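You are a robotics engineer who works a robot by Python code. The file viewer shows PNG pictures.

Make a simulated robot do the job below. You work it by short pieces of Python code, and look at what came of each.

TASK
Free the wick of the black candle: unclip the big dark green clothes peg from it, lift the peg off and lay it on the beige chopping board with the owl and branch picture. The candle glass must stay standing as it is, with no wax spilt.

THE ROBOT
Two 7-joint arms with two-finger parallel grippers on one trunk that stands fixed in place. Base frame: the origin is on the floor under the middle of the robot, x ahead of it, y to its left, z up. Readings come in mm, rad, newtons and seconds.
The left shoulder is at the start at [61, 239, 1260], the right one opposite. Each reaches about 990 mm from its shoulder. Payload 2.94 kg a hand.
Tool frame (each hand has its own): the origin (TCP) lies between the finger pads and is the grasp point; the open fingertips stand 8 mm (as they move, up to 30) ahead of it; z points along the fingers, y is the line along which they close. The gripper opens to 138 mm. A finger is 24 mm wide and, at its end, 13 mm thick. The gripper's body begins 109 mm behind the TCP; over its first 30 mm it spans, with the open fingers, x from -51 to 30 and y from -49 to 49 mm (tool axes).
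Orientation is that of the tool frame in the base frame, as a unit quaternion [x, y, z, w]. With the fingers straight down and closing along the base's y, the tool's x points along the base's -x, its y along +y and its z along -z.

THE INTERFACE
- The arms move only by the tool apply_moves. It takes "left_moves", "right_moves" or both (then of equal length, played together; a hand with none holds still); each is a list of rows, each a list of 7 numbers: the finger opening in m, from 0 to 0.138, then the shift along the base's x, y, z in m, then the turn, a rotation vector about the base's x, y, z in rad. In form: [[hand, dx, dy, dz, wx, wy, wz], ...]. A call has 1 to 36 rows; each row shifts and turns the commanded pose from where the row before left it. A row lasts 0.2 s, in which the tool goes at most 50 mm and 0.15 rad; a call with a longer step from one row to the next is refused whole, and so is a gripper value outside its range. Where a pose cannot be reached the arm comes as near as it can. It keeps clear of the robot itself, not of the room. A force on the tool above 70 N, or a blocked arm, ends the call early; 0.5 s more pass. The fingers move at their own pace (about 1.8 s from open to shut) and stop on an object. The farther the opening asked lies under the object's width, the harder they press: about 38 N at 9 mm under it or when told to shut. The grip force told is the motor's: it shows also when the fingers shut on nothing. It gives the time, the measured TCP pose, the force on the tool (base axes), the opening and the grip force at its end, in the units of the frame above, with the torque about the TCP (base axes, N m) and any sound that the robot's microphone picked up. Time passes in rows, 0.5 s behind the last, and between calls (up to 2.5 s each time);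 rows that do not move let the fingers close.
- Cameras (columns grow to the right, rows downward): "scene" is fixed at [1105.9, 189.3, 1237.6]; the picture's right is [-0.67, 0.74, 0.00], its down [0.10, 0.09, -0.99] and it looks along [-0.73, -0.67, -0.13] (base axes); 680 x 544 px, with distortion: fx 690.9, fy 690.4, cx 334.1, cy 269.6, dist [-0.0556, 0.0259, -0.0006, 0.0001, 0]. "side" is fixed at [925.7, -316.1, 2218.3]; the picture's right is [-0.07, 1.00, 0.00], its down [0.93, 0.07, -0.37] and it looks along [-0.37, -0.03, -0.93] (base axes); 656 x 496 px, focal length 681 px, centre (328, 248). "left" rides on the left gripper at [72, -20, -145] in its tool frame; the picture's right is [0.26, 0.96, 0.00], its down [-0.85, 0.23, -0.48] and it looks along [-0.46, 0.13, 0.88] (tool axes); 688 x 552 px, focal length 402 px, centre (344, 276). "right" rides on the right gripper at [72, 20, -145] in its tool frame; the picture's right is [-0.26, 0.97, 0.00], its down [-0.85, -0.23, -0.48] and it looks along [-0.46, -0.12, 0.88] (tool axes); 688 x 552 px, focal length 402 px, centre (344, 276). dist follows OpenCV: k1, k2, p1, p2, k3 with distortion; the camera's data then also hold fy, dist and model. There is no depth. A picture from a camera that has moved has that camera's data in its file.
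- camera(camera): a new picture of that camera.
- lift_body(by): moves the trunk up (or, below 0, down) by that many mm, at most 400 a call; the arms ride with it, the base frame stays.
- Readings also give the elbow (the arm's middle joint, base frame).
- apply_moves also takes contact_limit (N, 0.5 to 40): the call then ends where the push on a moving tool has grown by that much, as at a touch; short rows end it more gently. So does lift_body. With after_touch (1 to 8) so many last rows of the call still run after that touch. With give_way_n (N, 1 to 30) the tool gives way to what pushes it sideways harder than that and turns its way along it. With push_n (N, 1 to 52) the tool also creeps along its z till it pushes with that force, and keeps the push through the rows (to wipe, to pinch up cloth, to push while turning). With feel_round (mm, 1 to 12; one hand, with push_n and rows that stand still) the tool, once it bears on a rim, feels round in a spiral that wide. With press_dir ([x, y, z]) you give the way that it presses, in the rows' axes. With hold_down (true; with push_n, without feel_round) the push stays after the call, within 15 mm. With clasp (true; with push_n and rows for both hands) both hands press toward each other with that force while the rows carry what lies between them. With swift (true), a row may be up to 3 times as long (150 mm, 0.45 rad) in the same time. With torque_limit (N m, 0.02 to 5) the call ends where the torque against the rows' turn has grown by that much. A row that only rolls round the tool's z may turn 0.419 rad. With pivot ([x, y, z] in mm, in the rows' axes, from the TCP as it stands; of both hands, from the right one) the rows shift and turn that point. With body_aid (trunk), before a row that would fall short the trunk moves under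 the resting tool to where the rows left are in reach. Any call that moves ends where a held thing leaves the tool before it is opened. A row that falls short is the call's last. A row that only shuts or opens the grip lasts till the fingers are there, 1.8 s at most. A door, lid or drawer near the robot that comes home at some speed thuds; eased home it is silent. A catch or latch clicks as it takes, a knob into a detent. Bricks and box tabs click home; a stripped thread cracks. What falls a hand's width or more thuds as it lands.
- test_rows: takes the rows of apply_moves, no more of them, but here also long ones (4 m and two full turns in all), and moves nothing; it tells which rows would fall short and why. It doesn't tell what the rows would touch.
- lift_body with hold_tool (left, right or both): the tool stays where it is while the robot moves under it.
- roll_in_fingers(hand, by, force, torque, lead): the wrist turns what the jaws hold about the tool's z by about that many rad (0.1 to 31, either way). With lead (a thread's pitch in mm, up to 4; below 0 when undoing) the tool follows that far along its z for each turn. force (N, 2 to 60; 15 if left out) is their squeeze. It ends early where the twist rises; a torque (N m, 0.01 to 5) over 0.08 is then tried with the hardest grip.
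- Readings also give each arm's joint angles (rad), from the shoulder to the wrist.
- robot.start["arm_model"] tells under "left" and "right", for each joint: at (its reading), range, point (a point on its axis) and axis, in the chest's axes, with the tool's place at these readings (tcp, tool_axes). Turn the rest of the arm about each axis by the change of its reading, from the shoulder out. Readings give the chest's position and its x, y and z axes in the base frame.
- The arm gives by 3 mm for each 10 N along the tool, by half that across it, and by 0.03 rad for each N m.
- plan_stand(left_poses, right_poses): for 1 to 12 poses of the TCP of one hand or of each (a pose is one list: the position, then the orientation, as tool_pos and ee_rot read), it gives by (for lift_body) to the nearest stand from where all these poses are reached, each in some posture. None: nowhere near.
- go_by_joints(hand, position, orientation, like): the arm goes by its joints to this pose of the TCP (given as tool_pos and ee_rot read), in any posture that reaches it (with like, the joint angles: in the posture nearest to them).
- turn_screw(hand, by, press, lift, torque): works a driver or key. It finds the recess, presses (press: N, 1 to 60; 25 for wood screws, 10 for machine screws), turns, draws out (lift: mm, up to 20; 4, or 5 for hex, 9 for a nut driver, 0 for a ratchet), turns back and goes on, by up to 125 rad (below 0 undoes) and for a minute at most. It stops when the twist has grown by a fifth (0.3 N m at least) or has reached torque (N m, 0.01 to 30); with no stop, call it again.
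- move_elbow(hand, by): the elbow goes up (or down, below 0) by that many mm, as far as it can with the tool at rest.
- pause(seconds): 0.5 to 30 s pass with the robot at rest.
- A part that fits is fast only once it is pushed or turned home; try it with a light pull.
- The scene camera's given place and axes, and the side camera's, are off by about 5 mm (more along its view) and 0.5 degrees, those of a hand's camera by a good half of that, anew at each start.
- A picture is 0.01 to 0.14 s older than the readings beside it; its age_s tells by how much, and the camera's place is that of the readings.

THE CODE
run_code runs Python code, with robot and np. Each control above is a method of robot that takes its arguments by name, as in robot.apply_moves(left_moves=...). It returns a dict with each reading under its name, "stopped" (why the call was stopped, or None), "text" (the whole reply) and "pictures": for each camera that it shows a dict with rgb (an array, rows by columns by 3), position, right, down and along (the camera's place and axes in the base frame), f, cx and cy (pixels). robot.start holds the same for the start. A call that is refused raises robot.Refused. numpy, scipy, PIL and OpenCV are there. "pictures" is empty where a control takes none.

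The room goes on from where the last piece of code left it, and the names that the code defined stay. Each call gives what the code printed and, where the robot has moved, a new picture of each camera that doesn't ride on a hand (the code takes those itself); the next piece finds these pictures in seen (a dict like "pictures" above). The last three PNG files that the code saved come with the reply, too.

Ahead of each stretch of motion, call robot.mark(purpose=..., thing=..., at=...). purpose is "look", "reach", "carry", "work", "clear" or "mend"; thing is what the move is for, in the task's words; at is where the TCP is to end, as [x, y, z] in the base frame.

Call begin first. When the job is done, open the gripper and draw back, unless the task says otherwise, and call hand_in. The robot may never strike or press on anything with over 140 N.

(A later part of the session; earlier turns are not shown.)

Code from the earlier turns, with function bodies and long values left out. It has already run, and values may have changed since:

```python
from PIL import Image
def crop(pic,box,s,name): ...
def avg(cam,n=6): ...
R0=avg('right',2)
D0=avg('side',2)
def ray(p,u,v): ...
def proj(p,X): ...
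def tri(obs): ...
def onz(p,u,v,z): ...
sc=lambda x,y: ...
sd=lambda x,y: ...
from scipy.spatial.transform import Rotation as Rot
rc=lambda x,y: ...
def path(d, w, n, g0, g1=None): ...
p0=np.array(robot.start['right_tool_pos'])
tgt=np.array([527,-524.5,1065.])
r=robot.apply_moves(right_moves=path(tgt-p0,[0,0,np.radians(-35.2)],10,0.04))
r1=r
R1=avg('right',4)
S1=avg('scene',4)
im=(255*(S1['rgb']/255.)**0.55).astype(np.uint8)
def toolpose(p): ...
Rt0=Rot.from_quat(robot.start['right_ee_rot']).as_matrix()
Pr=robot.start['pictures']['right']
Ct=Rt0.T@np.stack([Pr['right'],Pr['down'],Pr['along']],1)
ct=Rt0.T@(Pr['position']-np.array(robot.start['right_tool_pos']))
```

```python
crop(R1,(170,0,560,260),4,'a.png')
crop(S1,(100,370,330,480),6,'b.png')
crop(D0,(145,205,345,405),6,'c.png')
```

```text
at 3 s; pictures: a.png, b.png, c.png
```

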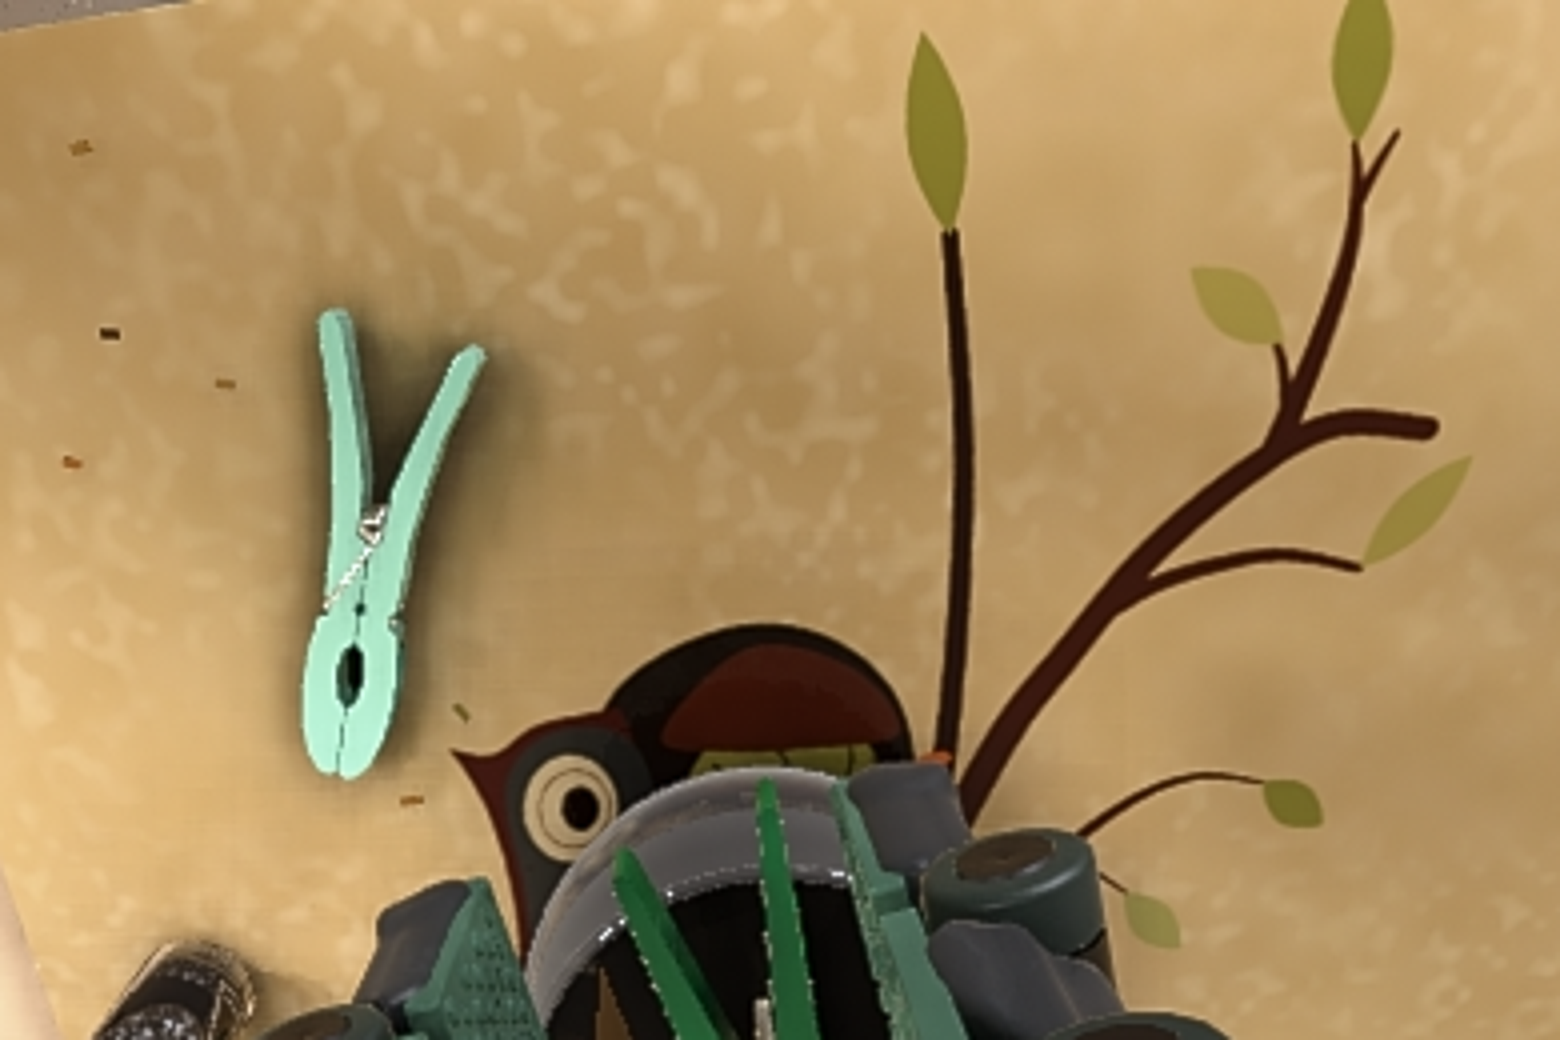

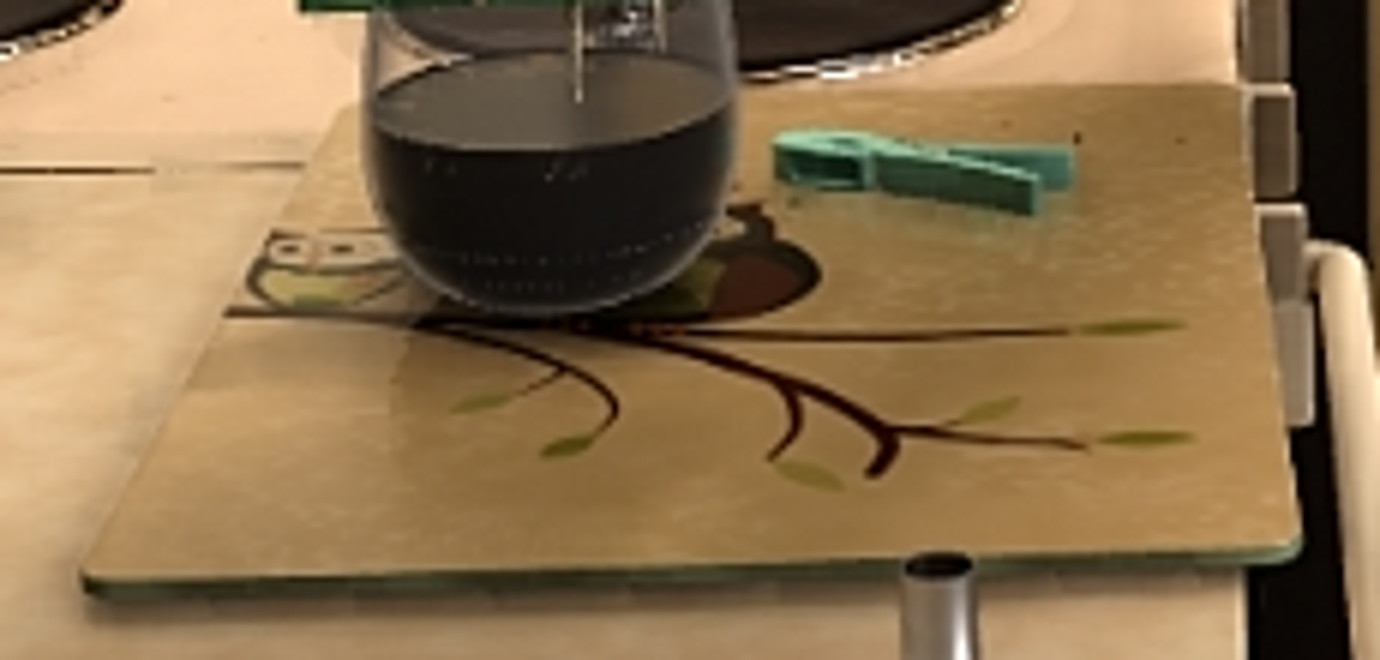

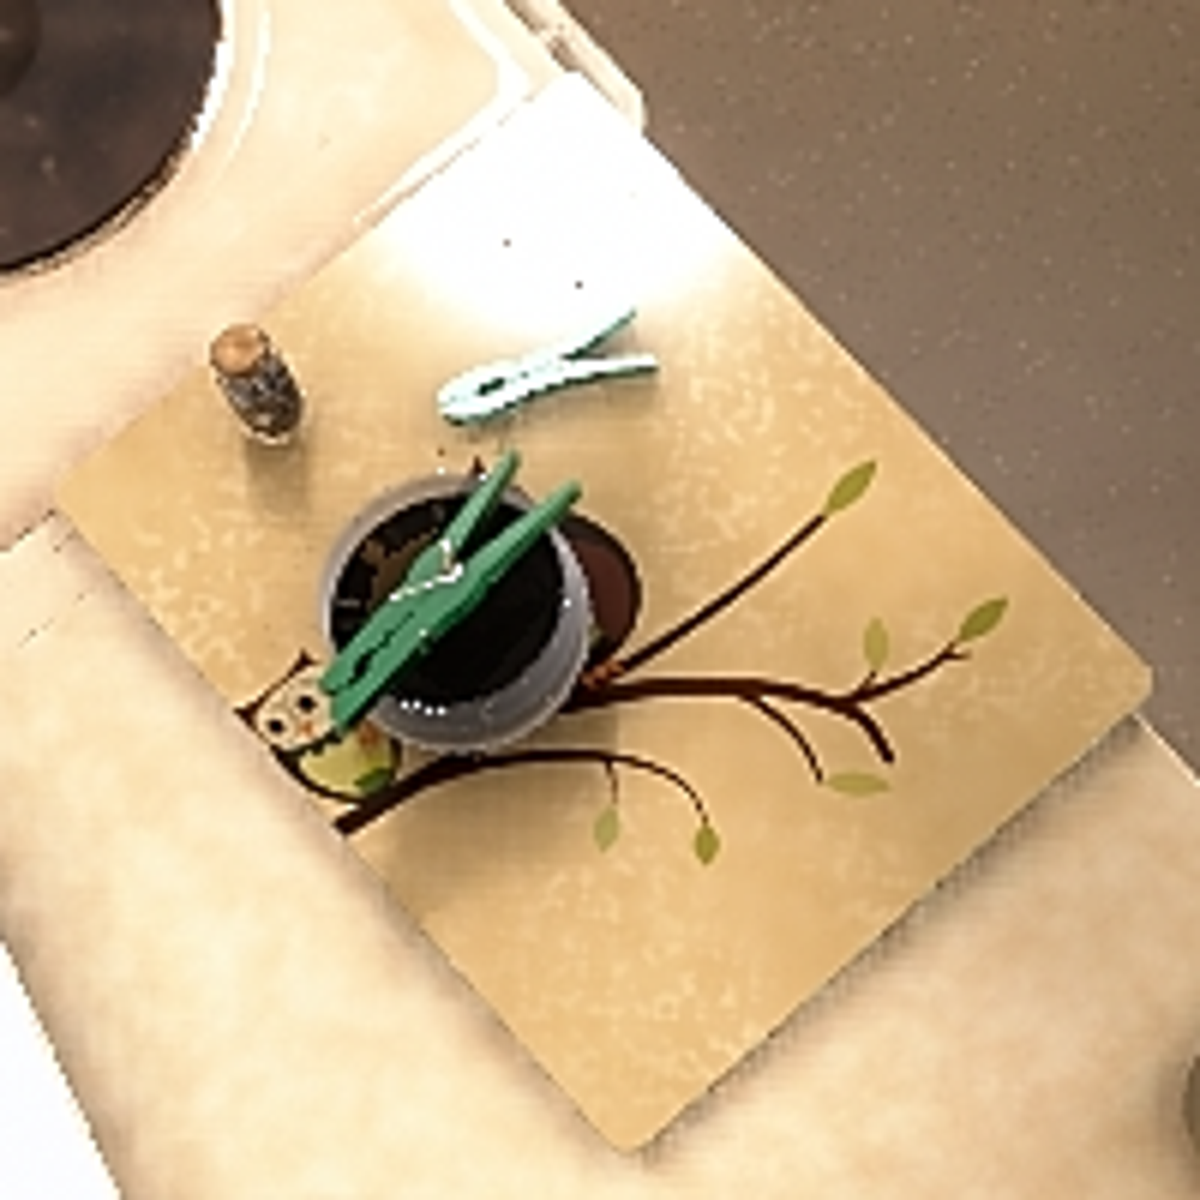

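```python
from scipy.optimize import least_squares
ct=np.array([72,20,-145.])
def C(o,s): return lambda x,y:(o[0]+x/s,o[1]+y/s)
r0c=C((240,190),5); r0p=C((260,300),8); r0l=C((100,250),8); r0r=C((490,150),8)
r1a=C((170,0),4); r1p=C((270,180),6); s1b=C((100,370),6); s1p=C((140,300),10); d0c=C((145,205),6); d0p=C((165,235),8); s0g=C((250,110),5)
pts={
'leafA':dict(R0=r0c(868,305),R1=r1a(937,132),S=s1b(1130,327),D=d0c(851,487)),
'leafB':dict(R0=r0c(978,513),R1=r1a(1237,305),S=s1b(990,410),D=d0c(876,645)),
'leafC':dict(R0=r0c(1003,694),R1=r1a(1417,511),S=s1b(810,475),D=d0c(857,783)),
'leafD':dict(R0=r0c(815,821),R1=r1a(1293,803),S=s1b(567,447),D=d0c(707,843)),
'leafE':dict(R0=r0c(673,842),R1=r1a(1153,921),S=s1b(480,403),D=d0c(607,828)),
'leafF':dict(R0=r0c(1138,431),S=s1b(1146,438),D=d0c(982,620)),
'twig':dict(R0=r0c(1130,484),R1=r1a(1398,131),S=s1b(1088,449),D=d0c(970,656)),
'crumb':dict(R0=r0c(218,46),R1=r1a(110,333),S=s1b(1078,138),D=d0c(579,285)),
'crumb2':dict(R0=r0c(118,101),R1=r1a(72,462)),
'eye':dict(R0=r0c(321,540),R1=r1a(580,807)),
'ear':dict(R0=r0c(258,450),R1=r1a(451,749)),
'tailL':dict(R0=r0p(458,318),R1=r1p(326,235),S=s1p(857,553),D=d0p(522,365)),
'tailR':dict(R0=r0p(674,342),R1=r1p(552,125),S=s1p(903,595),D=d0p(606,405)),
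'tailLb':dict(R0=r0p(464,252),R1=r1p(336,192)),
'tailRb':dict(R0=r0p(672,272),R1=r1p(549,87),S=s1p(905,687)),
'coil':dict(R0=r0p(437,628),R1=r1p(562,598),S=s1p(556,592)),
'wicktop':dict(R0=r0p(486,932),R1=r1p(673,826),S=s1p(531,302)),
'wickbot':dict(R0=r0p(464,402),R1=r1p(542,422),S=s1p(566,870)),
'noseR':dict(R0=r0p(355,973),R1=r1p(755,1030),S=s1p(100,628)),
'noseL':dict(R0=r0p(255,918),R1=r1p(617,1018),S=s1p(143,605)),
}
board=['leafA','leafB','leafC','leafD','leafE','leafF','twig','eye','ear']
pics=dict(R0=R0,R1=R1,S=S1,D=D0)
names=list(pts)
X0=np.array([tri([(pics[c],*uv) for c,uv in pts[n].items()])[0] for n in names])
T={k:toolpose(pics[k]) for k in ('R0','R1')}
def adj(p,d):
    q=dict(p);Rm=Rot.from_rotvec(d[3:]).as_matrix()
    Cw=np.stack([p['right'],p['down'],p['along']],1)
    q['position']=np.array(p['position'])+Cw@d[:3]; Cn=Cw@Rm
    q['right'],q['down'],q['along']=Cn.T; return q
def unpack(x):
    return x[:6],x[6:12],x[12:18],x[18:24],x[24:30],x[30:36],x[36:].reshape(-1,3)
def res(x,verbose=False):
    h,s,d,e0,e1,m,X=unpack(x)
    z0,z1,zb,hw,yo,zt=m
    cams=dict(R0=adj(R0,h+e0),R1=adj(R1,h+e1),S=adj(S1,s),D=adj(D0,d))
    out=[]
    for n,Xi in zip(names,X):
        for c,uv in pts[n].items():
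            e=proj(cams[c],Xi)[0]-uv; out+=list(e/0.5)
            if verbose and np.abs(e).max()>0.7: print(n,c,e)
        if n in board: out.append((Xi[2]-zb)/0.3)
        if n in ('tailL','tailR','noseL','noseR'): out.append((Xi[2]-zt)/0.5)
    W=lambda k,p:T[k][0]+T[k][1]@np.array(p)
    F=[(adj(R0,h),W('R0',[hw,-69-yo,z0]),r0l(610,132)),(adj(R0,h),W('R0',[-hw,-69-yo,z0]),r0l(803,495)),
       (adj(R0,h),W('R0',[hw,69+yo,z0]),r0r(143,240)),(adj(R0,h),W('R0',[-hw,69+yo,z0]),r0r(178,692)),
       (adj(R1,h),W('R1',[hw,-20-yo,z1]),r1p(131,238)),(adj(R1,h),W('R1',[-hw,-20-yo,z1]),r1p(229,500)),(adj(R1,h),W('R1',[hw,20+yo,z1]),r1p(647,97)),
       (cams['S'],W('R1',[0,32,z1]),s1p(903,386)),
       (cams['S'],W('R0',[hw,-69,z0]),s0g(221,731)),(cams['S'],W('R0',[-hw,-69,z0]),s0g(161,737)),(cams['S'],W('R0',[-hw,69,z0]),s0g(524,772))]
    for c,Xi,uv in F:
        e=proj(c,Xi)[0]-uv; out+=list(e/0.7)
        if verbose: print('finger',e)
    out+=list(h/[2.5,2.5,2.5,.005,.005,.005])+list(s/[5,5,10,.009,.009,.009])+list(d/[5,5,10,.009,.009,.009])
    for e in (e0,e1): out+=list(e/[.5,.5,.5,.002,.002,.002])
    out+=[(z0-8)/0.7,(z1-29)/3,(hw-11.5)/1,yo/0.7]
    return np.array(out)
x0=np.r_[np.zeros(30),8,29,916,12,0,994,X0.ravel()]
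sol=least_squares(res,x0,loss='soft_l1',x_scale='jac');res(sol.x,True)
h,s,d,e0,e1,m,X=unpack(sol.x)
print(h,s,d,e0,e1,m,sep='\n')
PX=dict(zip(names,X))
for n in names: print(n,PX[n],T['R1'][1].T@(PX[n]-T['R1'][0]))
print(T['R1'])
```

```text
crumb D [-1.217 -7.461]
coil S [-0.842 -0.234]
finger [0.177 0.053]
finger [ 0.243 -0.116]
finger [-0.062  0.436]
finger [ 0.083 -0.25 ]
finger [-0.038 -0.611]
finger [-0.344  0.554]
finger [0.061 0.017]
finger [-0.564  0.117]
finger [ 0.434 -0.403]
finger [ 0.971 -0.26 ]
finger [-0.333  0.178]
[ 0.937  2.445  3.015 -0.006 -0.001  0.005]
[-1.401 -1.029 -0.303  0.003  0.002  0.005]
[ 1.859  0.839 -9.021 -0.004 -0.005  0.005]
[-0.115  0.237 -0.013 -0.003 -0.     0.002]
[-0.041 -0.282 -0.086  0.002 -0.    -0.001]
[   7.922   29.964  920.372   11.9      0.17  1000.009]
leafA [ 504.745 -436.149  920.392] [ 71.717  58.883 142.262]
leafB [ 558.002 -422.972  920.35 ] [ 35.837 100.39  142.541]
leafC [ 605.148 -424.654  920.334] [ -3.634 126.238 142.799]
leafD [ 628.573 -471.571  920.37 ] [-49.853 101.456 142.995]
leafE [ 625.972 -504.051  920.369] [-66.485  73.435 143.061]
leafF [ 546.99  -388.447  920.346] [ 64.765 122.221 142.406]
twig [ 559.125 -391.615  920.4  ] [ 53.026 126.641 142.421]
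crumb [ 421.379 -540.308  920.931] [ 79.647 -74.293 141.554]
crumb2 [ 426.139 -561.56   920.872] [ 63.489 -88.896 141.688]
eye [ 527.43  -555.489  920.362] [-15.717 -25.458 142.695]
ear [ 502.982 -561.392  920.425] [  0.838 -44.393 142.523]
tailL [ 525.076 -535.993  999.952] [ -2.984 -10.839  63.042]
tailR [ 534.236 -515.027  999.953] [ 1.642 11.568 63.037]
tailLb [ 525.747 -536.15   987.03 ] [ -3.55  -10.589  75.969]
tailRb [ 534.624 -515.166  987.274] [ 1.316 11.669 75.719]
coil [ 565.881 -550.769 1000.587] [-44.841   0.657  62.65 ]
wicktop [ 570.814 -545.013 1041.526] [-45.777   8.236  21.72 ]
wickbot [ 565.079 -550.257  961.953] [-43.674   0.583 101.279]
noseR [ 617.432 -578.308 1000.218] [-102.838    7.937   63.346]
noseL [ 605.058 -586.856  999.926] [-97.667  -6.187  63.596]
(array([ 528.58 , -525.255, 1062.984]), array([[-0.817,  0.577,  0.005],
       [ 0.577,  0.816, -0.002],
       [-0.006,  0.001, -1.   ]]))
at 3 s; pictures: none, as the robot has not moved
```

```python
tgt=np.array([533.8,-528.4,1020.3])
robot.mark(purpose='reach',thing='big dark green clothes peg',at=list(tgt))
rows=path(tgt-T['R1'][0],[0,0,0],8,0.04)+[[0.04,0,0,0,0,0,0]]
r=robot.apply_moves(right_moves=rows,contact_limit=4)
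def show(r): print({k:r[k] for k in r if k.startswith('right_') and 'joint' not in k or k in('stopped','time')}); print([l for l in r['text'].split('\n') if not l.startswith(('left','right','chest','trunk','time'))])
show(r)
R2=avg('right',3);S2=avg('scene',3)
print(toolpose(R2))
def gam(p,g=0.6): return {'rgb':(255*(p['rgb']/255.)**g).astype(np.uint8)}
crop(R2,(240,160,480,420),5,'a.png')
crop(gam(S2),(140,310,260,430),9,'b.png')
c2=adj(R2,h)
for n in ('tailL','tailR','coil','noseL','noseR','wicktop'): print(n,(proj(c2,PX[n])[0]-[240,160])*5)
```

```text
{'stopped': None, 'time': 5.0, 'right_tool_pos': [533.6, -527.3, 1020.8], 'right_ee_rot': [0.301, 0.954, -0.001, 0.0], 'right_wrist_force': [-0.7, -0.1, 0.5], 'right_torque': [0.02, -0.02, 0.01], 'right_opening': 39.6, 'right_gripper_force': 0.1, 'right_elbow': [185.2, -600.4, 1232.2]}
[]
(array([ 533.56 , -528.144, 1021.937]), array([[-0.818,  0.575,  0.003],
       [ 0.575,  0.818, -0.003],
       [-0.005, -0.001, -1.   ]]))
tailL [377.095 397.642]
tailR [607.533 287.904]
coil [615.077 749.85 ]
noseL [ 669.778 1142.689]
noseR [ 804.127 1152.859]
wicktop [ 730.695 1021.162]
at 5 s; pictures: scene, side, a.png, b.png
```

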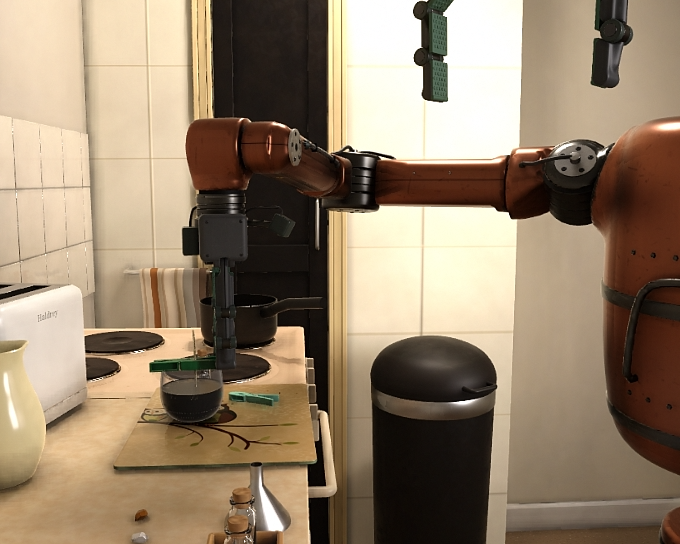

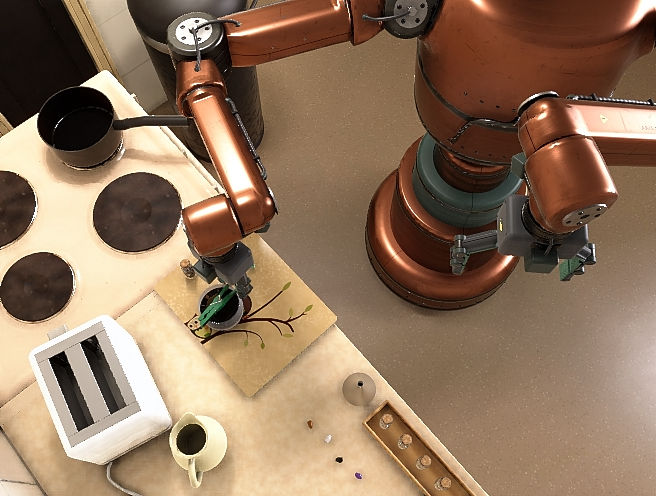

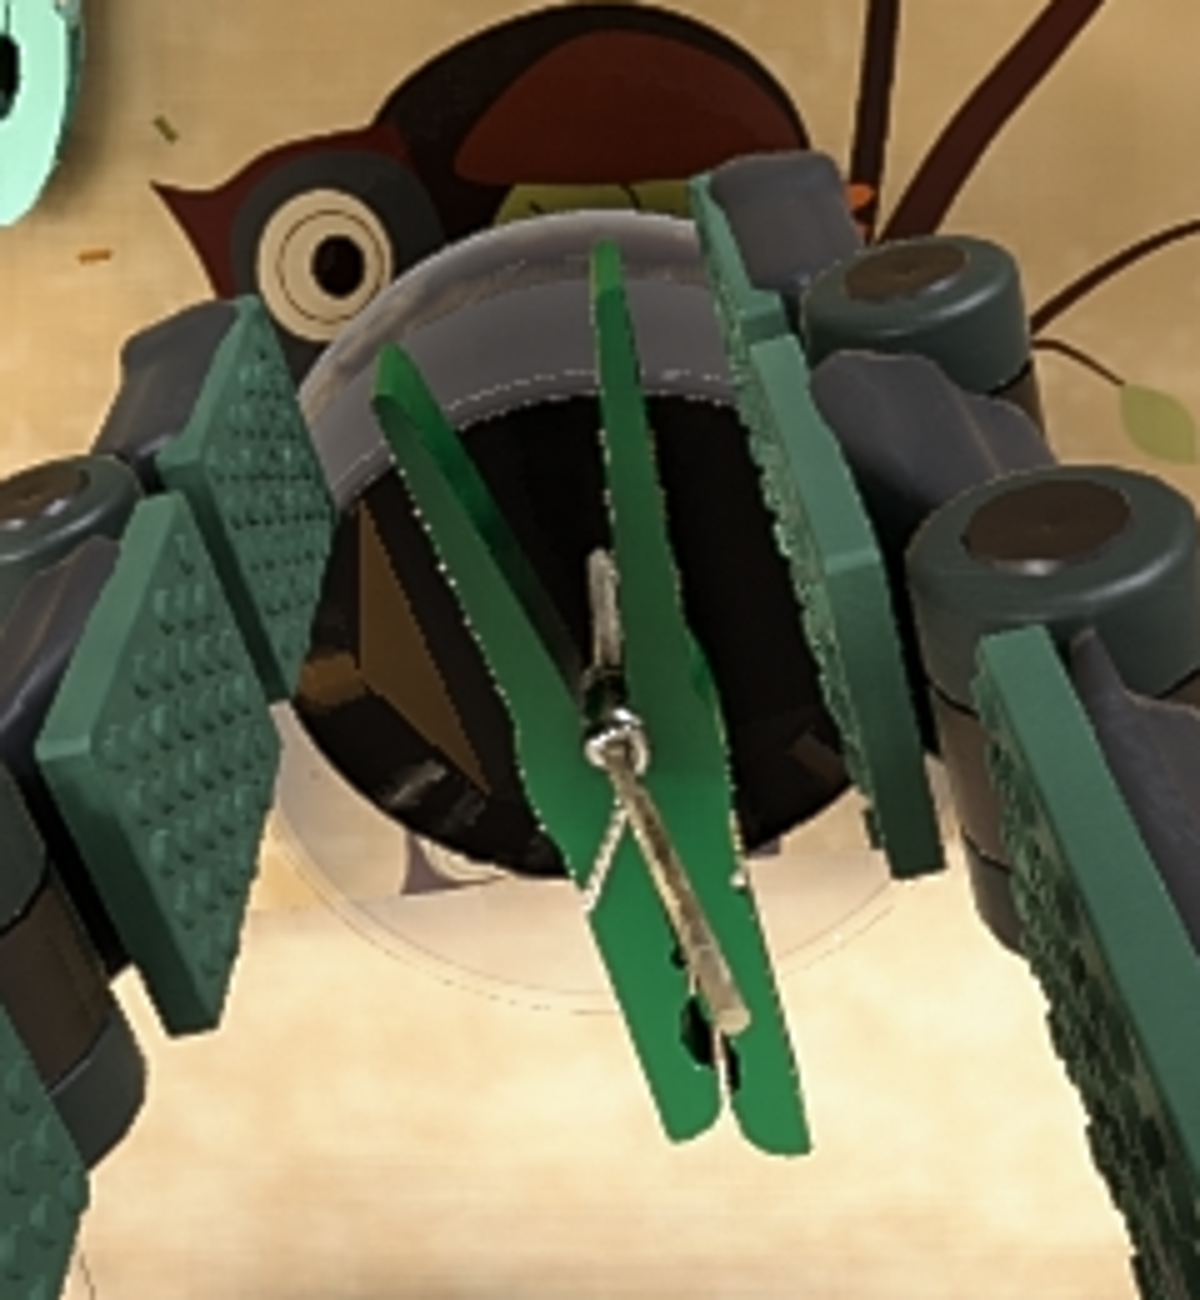

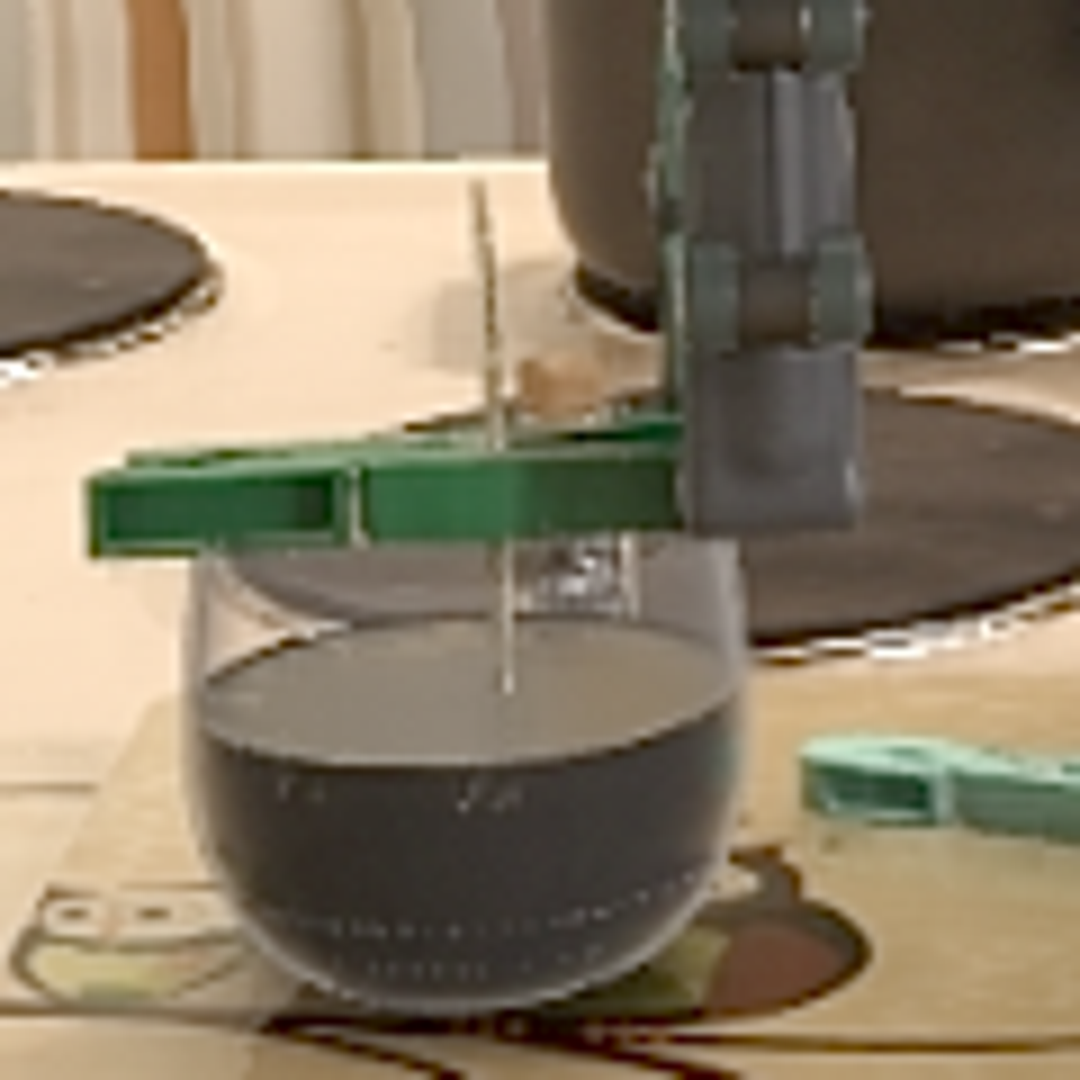

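```python
Sc=adj(S2,s)
p2,Rt2=toolpose(R2)
print(proj(Sc,p2+Rt2@[0,32,30]), 140+772/9,310+530/9)
for n in ('tailL','tailR','coil'): print(n,Rt2.T@(PX[n]-p2))
robot.mark(purpose='work',thing='big dark green clothes peg',at=[533.7,-528.1,1020.4])
rows=[[0.032,0.0001,0.0001,-0.001,0,0,0],[0.027,0,0,-0.0005,0,0,0]]+[[g,0,0,0,0,0,0] for g in (0.023,0.019,0.015,0.010,0.010,0.010)]
r=robot.apply_moves(right_moves=rows)
show(r)
R3=avg('right',3);S3=avg('scene',3)
print(toolpose(R3))
crop(R3,(240,160,480,420),5,'a.png')
crop(gam(S3),(140,310,260,430),9,'b.png')
```

```text
[[226.254 369.79 ]] 225.77777777777777 368.8888888888889
tailL [  2.522 -11.283  21.982]
tailR [ 7.095 11.134 21.946]
coil [-39.359   0.111  21.529]
{'stopped': None, 'time': 7.6, 'right_tool_pos': [532.4, -526.8, 1022.0], 'right_ee_rot': [0.303, 0.953, 0.0, -0.002], 'right_wrist_force': [-0.4, 0.3, -0.6], 'right_mean force': [-0.86, 0.02, 0.12], 'right_torque': [0.04, 0.03, -0.05], 'right_opening': 16.0, 'right_gripper_force': 20.9, 'right_elbow': [183.3, -599.1, 1232.0]}
[]
(array([ 533.674, -528.73 , 1020.497]), array([[-0.817,  0.577, -0.002],
       [ 0.577,  0.817,  0.   ],
       [ 0.002, -0.001, -1.   ]]))
at 8 s; pictures: scene, side, a.png, b.png
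```

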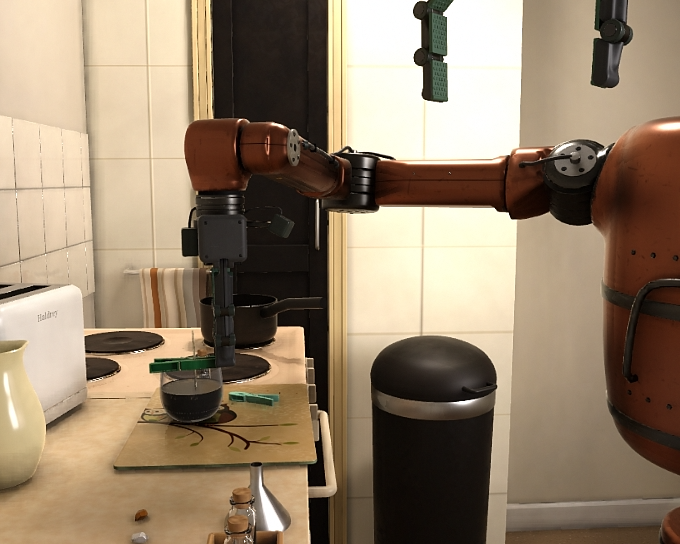

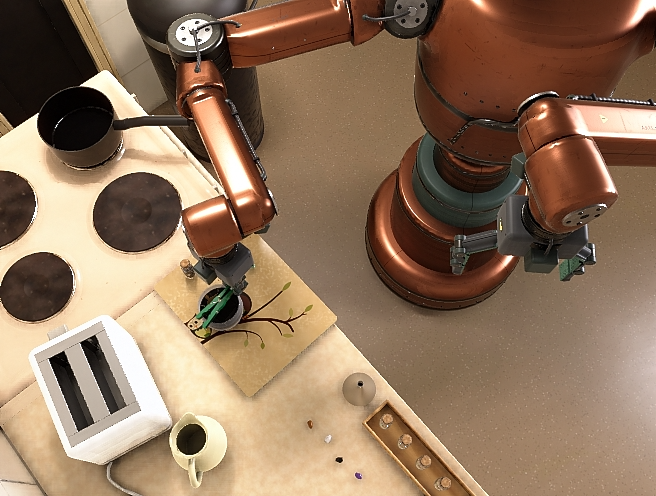

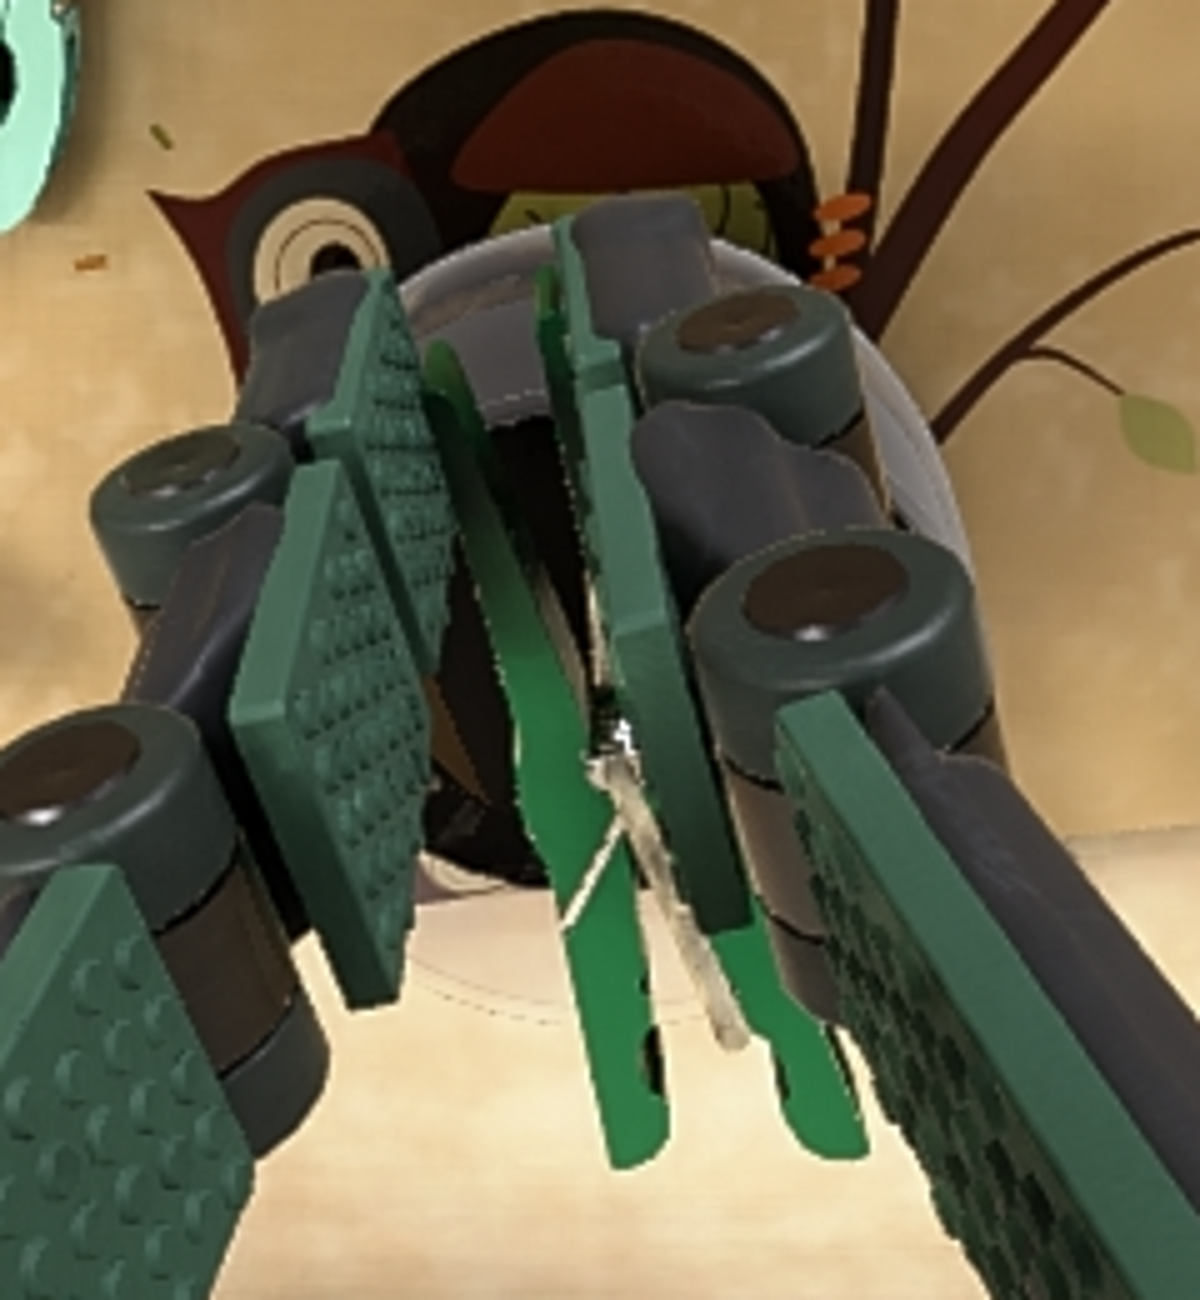

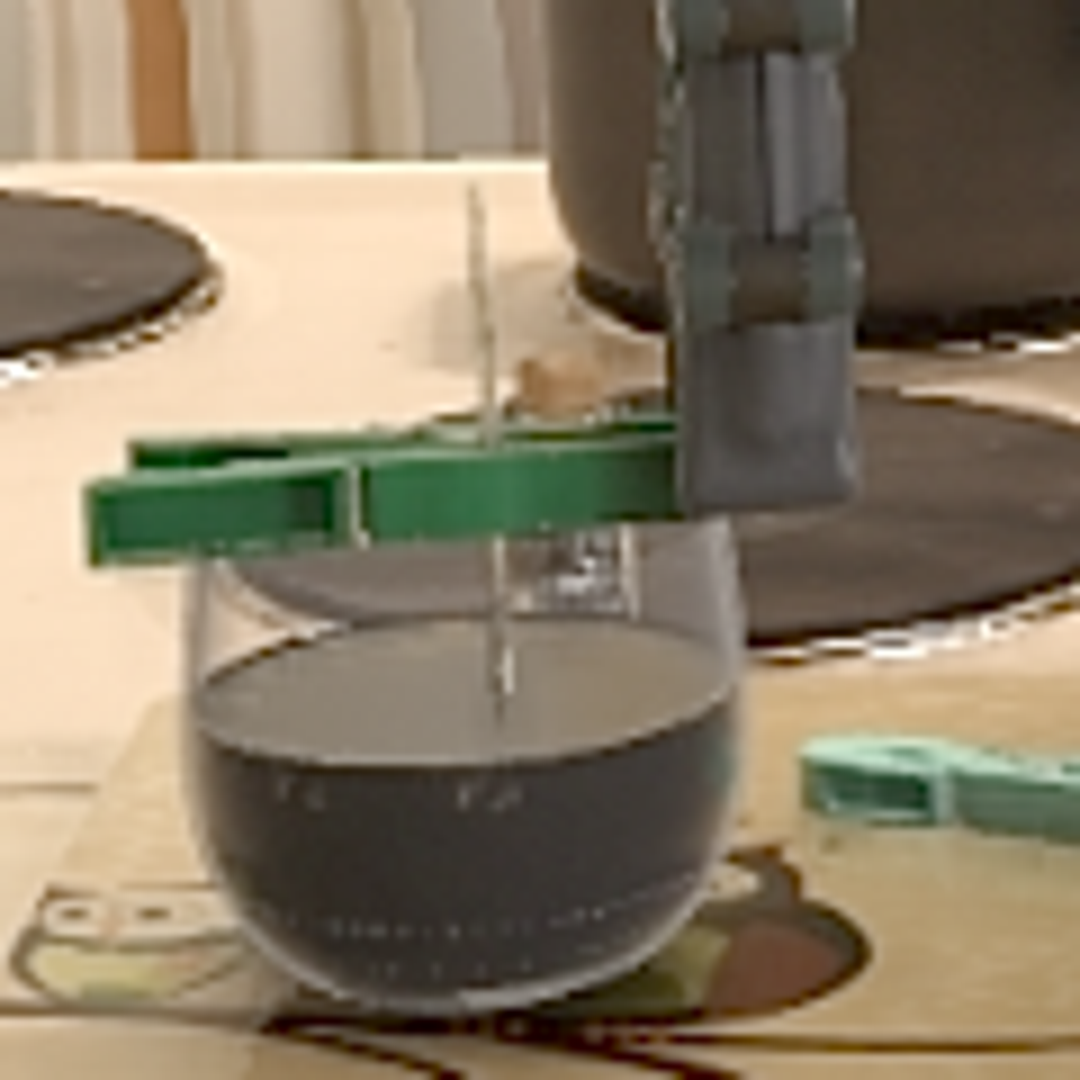

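```python
p3,Rt3=toolpose(R3)
ty=Rt3[:,1].copy();ty[2]=0; tx=Rt3[:,0].copy(); tx[2]=0
robot.mark(purpose='carry',thing='big dark green clothes peg',at=list(p3+[0,0,12]+ty*0.7+tx*0.4))
dz=[0.6,0.8,1,1,1.2,1.4,1.8,2,2.2]
rows=[[0.010]+list((np.array([0,0,1.])+ty*0.06+tx*0.035)*k/1000)+[0,0,0] for k in dz]
r=robot.apply_moves(right_moves=rows,contact_limit=2)
show(r)
R4=avg('right',3);S4=avg('scene',3)
print(toolpose(R4))
crop(R4,(240,160,480,420),5,'a.png')
crop(gam(S4),(140,310,260,430),9,'b.png')
```

```text
{'stopped': None, 'time': 10.3, 'right_tool_pos': [532.8, -525.3, 1032.0], 'right_ee_rot': [0.303, 0.953, 0.0, -0.002], 'right_wrist_force': [-0.3, -0.4, -0.3], 'right_torque': [0.01, 0.01, -0.02], 'right_opening': 16.0, 'right_gripper_force': 21.5, 'right_elbow': [185.0, -597.0, 1235.2]}
[]
(array([ 532.905, -526.848, 1032.396]), array([[-0.818,  0.576, -0.002],
       [ 0.576,  0.818, -0.   ],
       [ 0.002, -0.002, -1.   ]]))
at 10 s; pictures: scene, side, a.png, b.png
```

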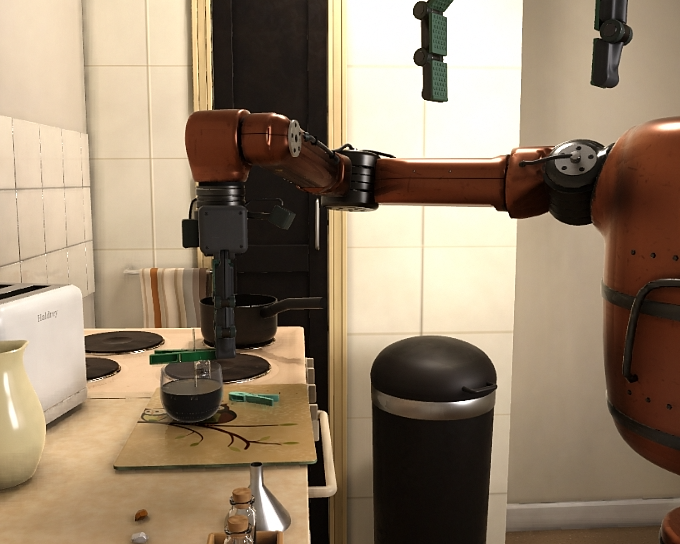

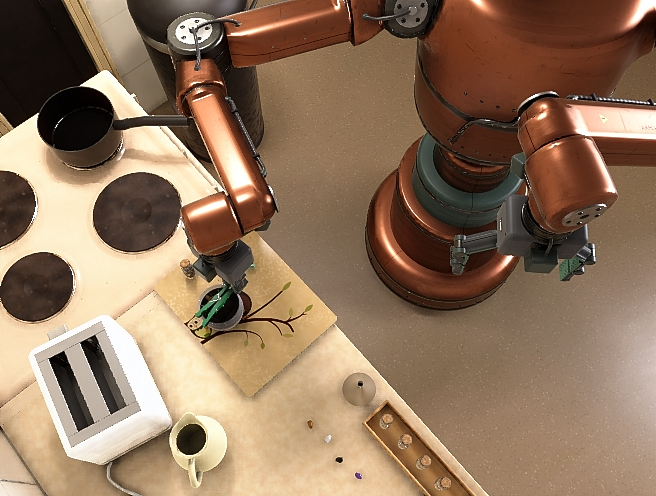

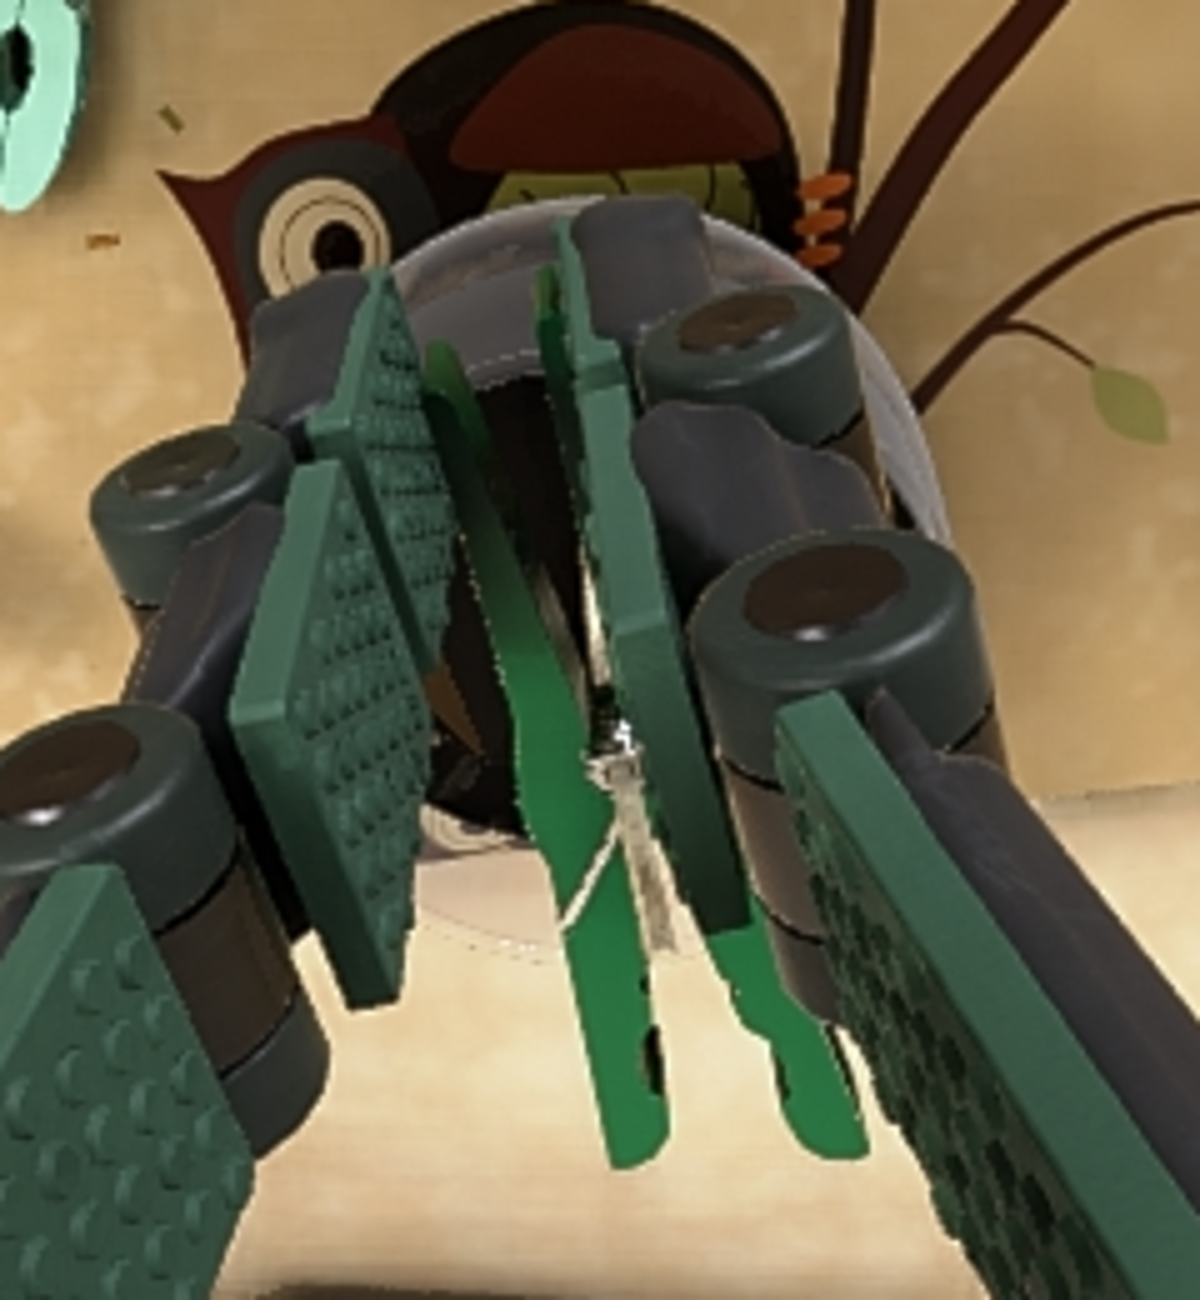

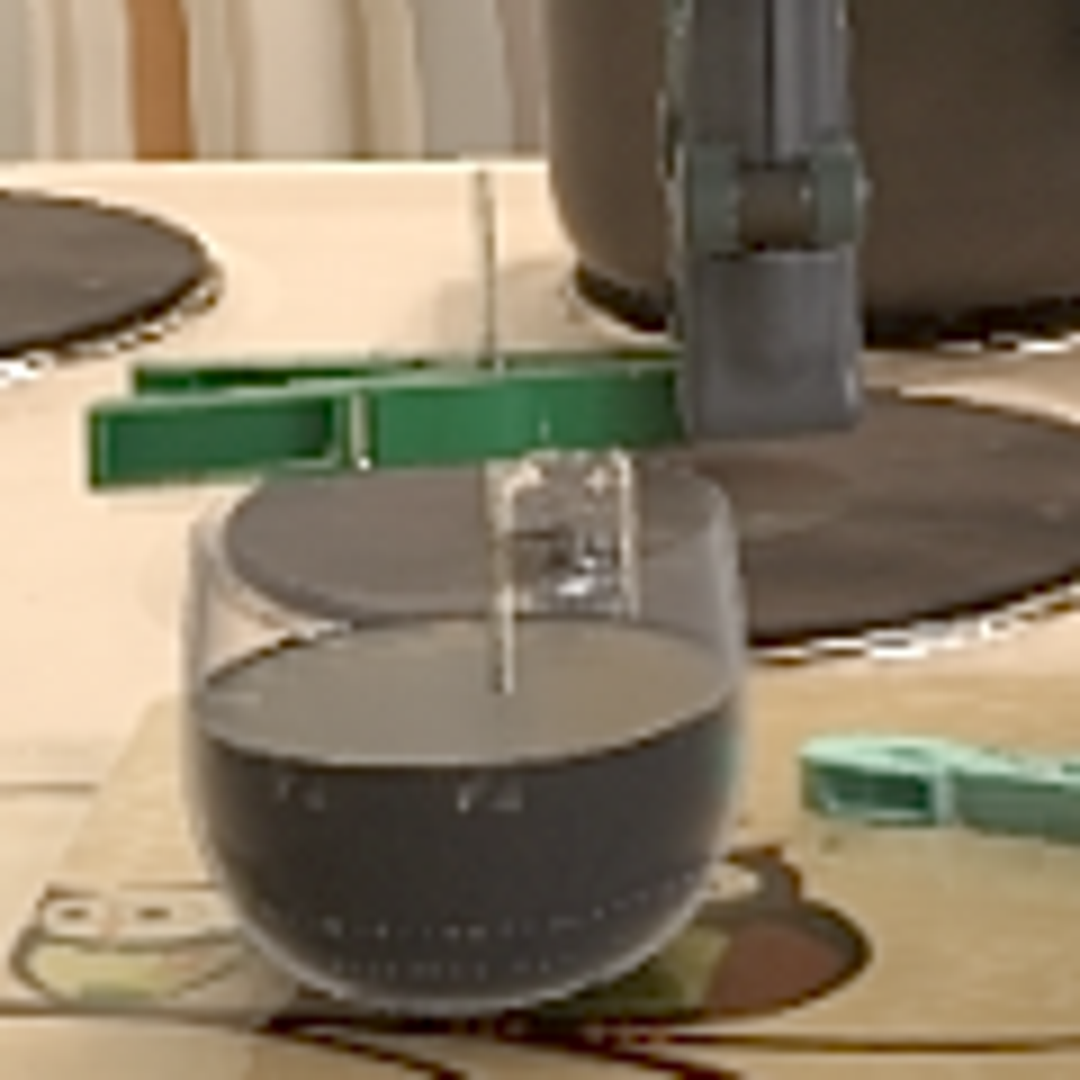

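```python
p4,Rt4=toolpose(R4)
robot.mark(purpose='carry',thing='big dark green clothes peg',at=list(p4+[0,0,62]))
dz=[2,3,4]+[4.8]*10+[3,2]
rows=[[0.010]+list((np.array([0,0,1.])+ty*0.01)*k/1000)+[0,0,0] for k in dz]
r=robot.apply_moves(right_moves=rows,contact_limit=2.5)
show(r)
R5=avg('right',3);S5=avg('scene',3)
print(toolpose(R5))
Image.fromarray(R5['rgb']).resize((1376,1104),Image.BICUBIC).save('a.png')
crop(gam(S5),(130,290,270,430),8,'b.png')
```

```text
{'stopped': None, 'time': 13.7, 'right_tool_pos': [532.3, -525.1, 1092.2], 'right_ee_rot': [0.302, 0.953, 0.0, -0.003], 'right_wrist_force': [0.1, 0.4, -0.4], 'right_torque': [0.0, 0.0, 0.02], 'right_opening': 16.0, 'right_gripper_force': 20.9, 'right_elbow': [193.2, -594.6, 1264.6]}
[]
(array([ 533.106, -526.701, 1093.234]), array([[-0.818,  0.575, -0.004],
       [ 0.575,  0.818, -0.   ],
       [ 0.003, -0.003, -1.   ]]))
at 14 s; pictures: scene, side, a.png, b.png
```

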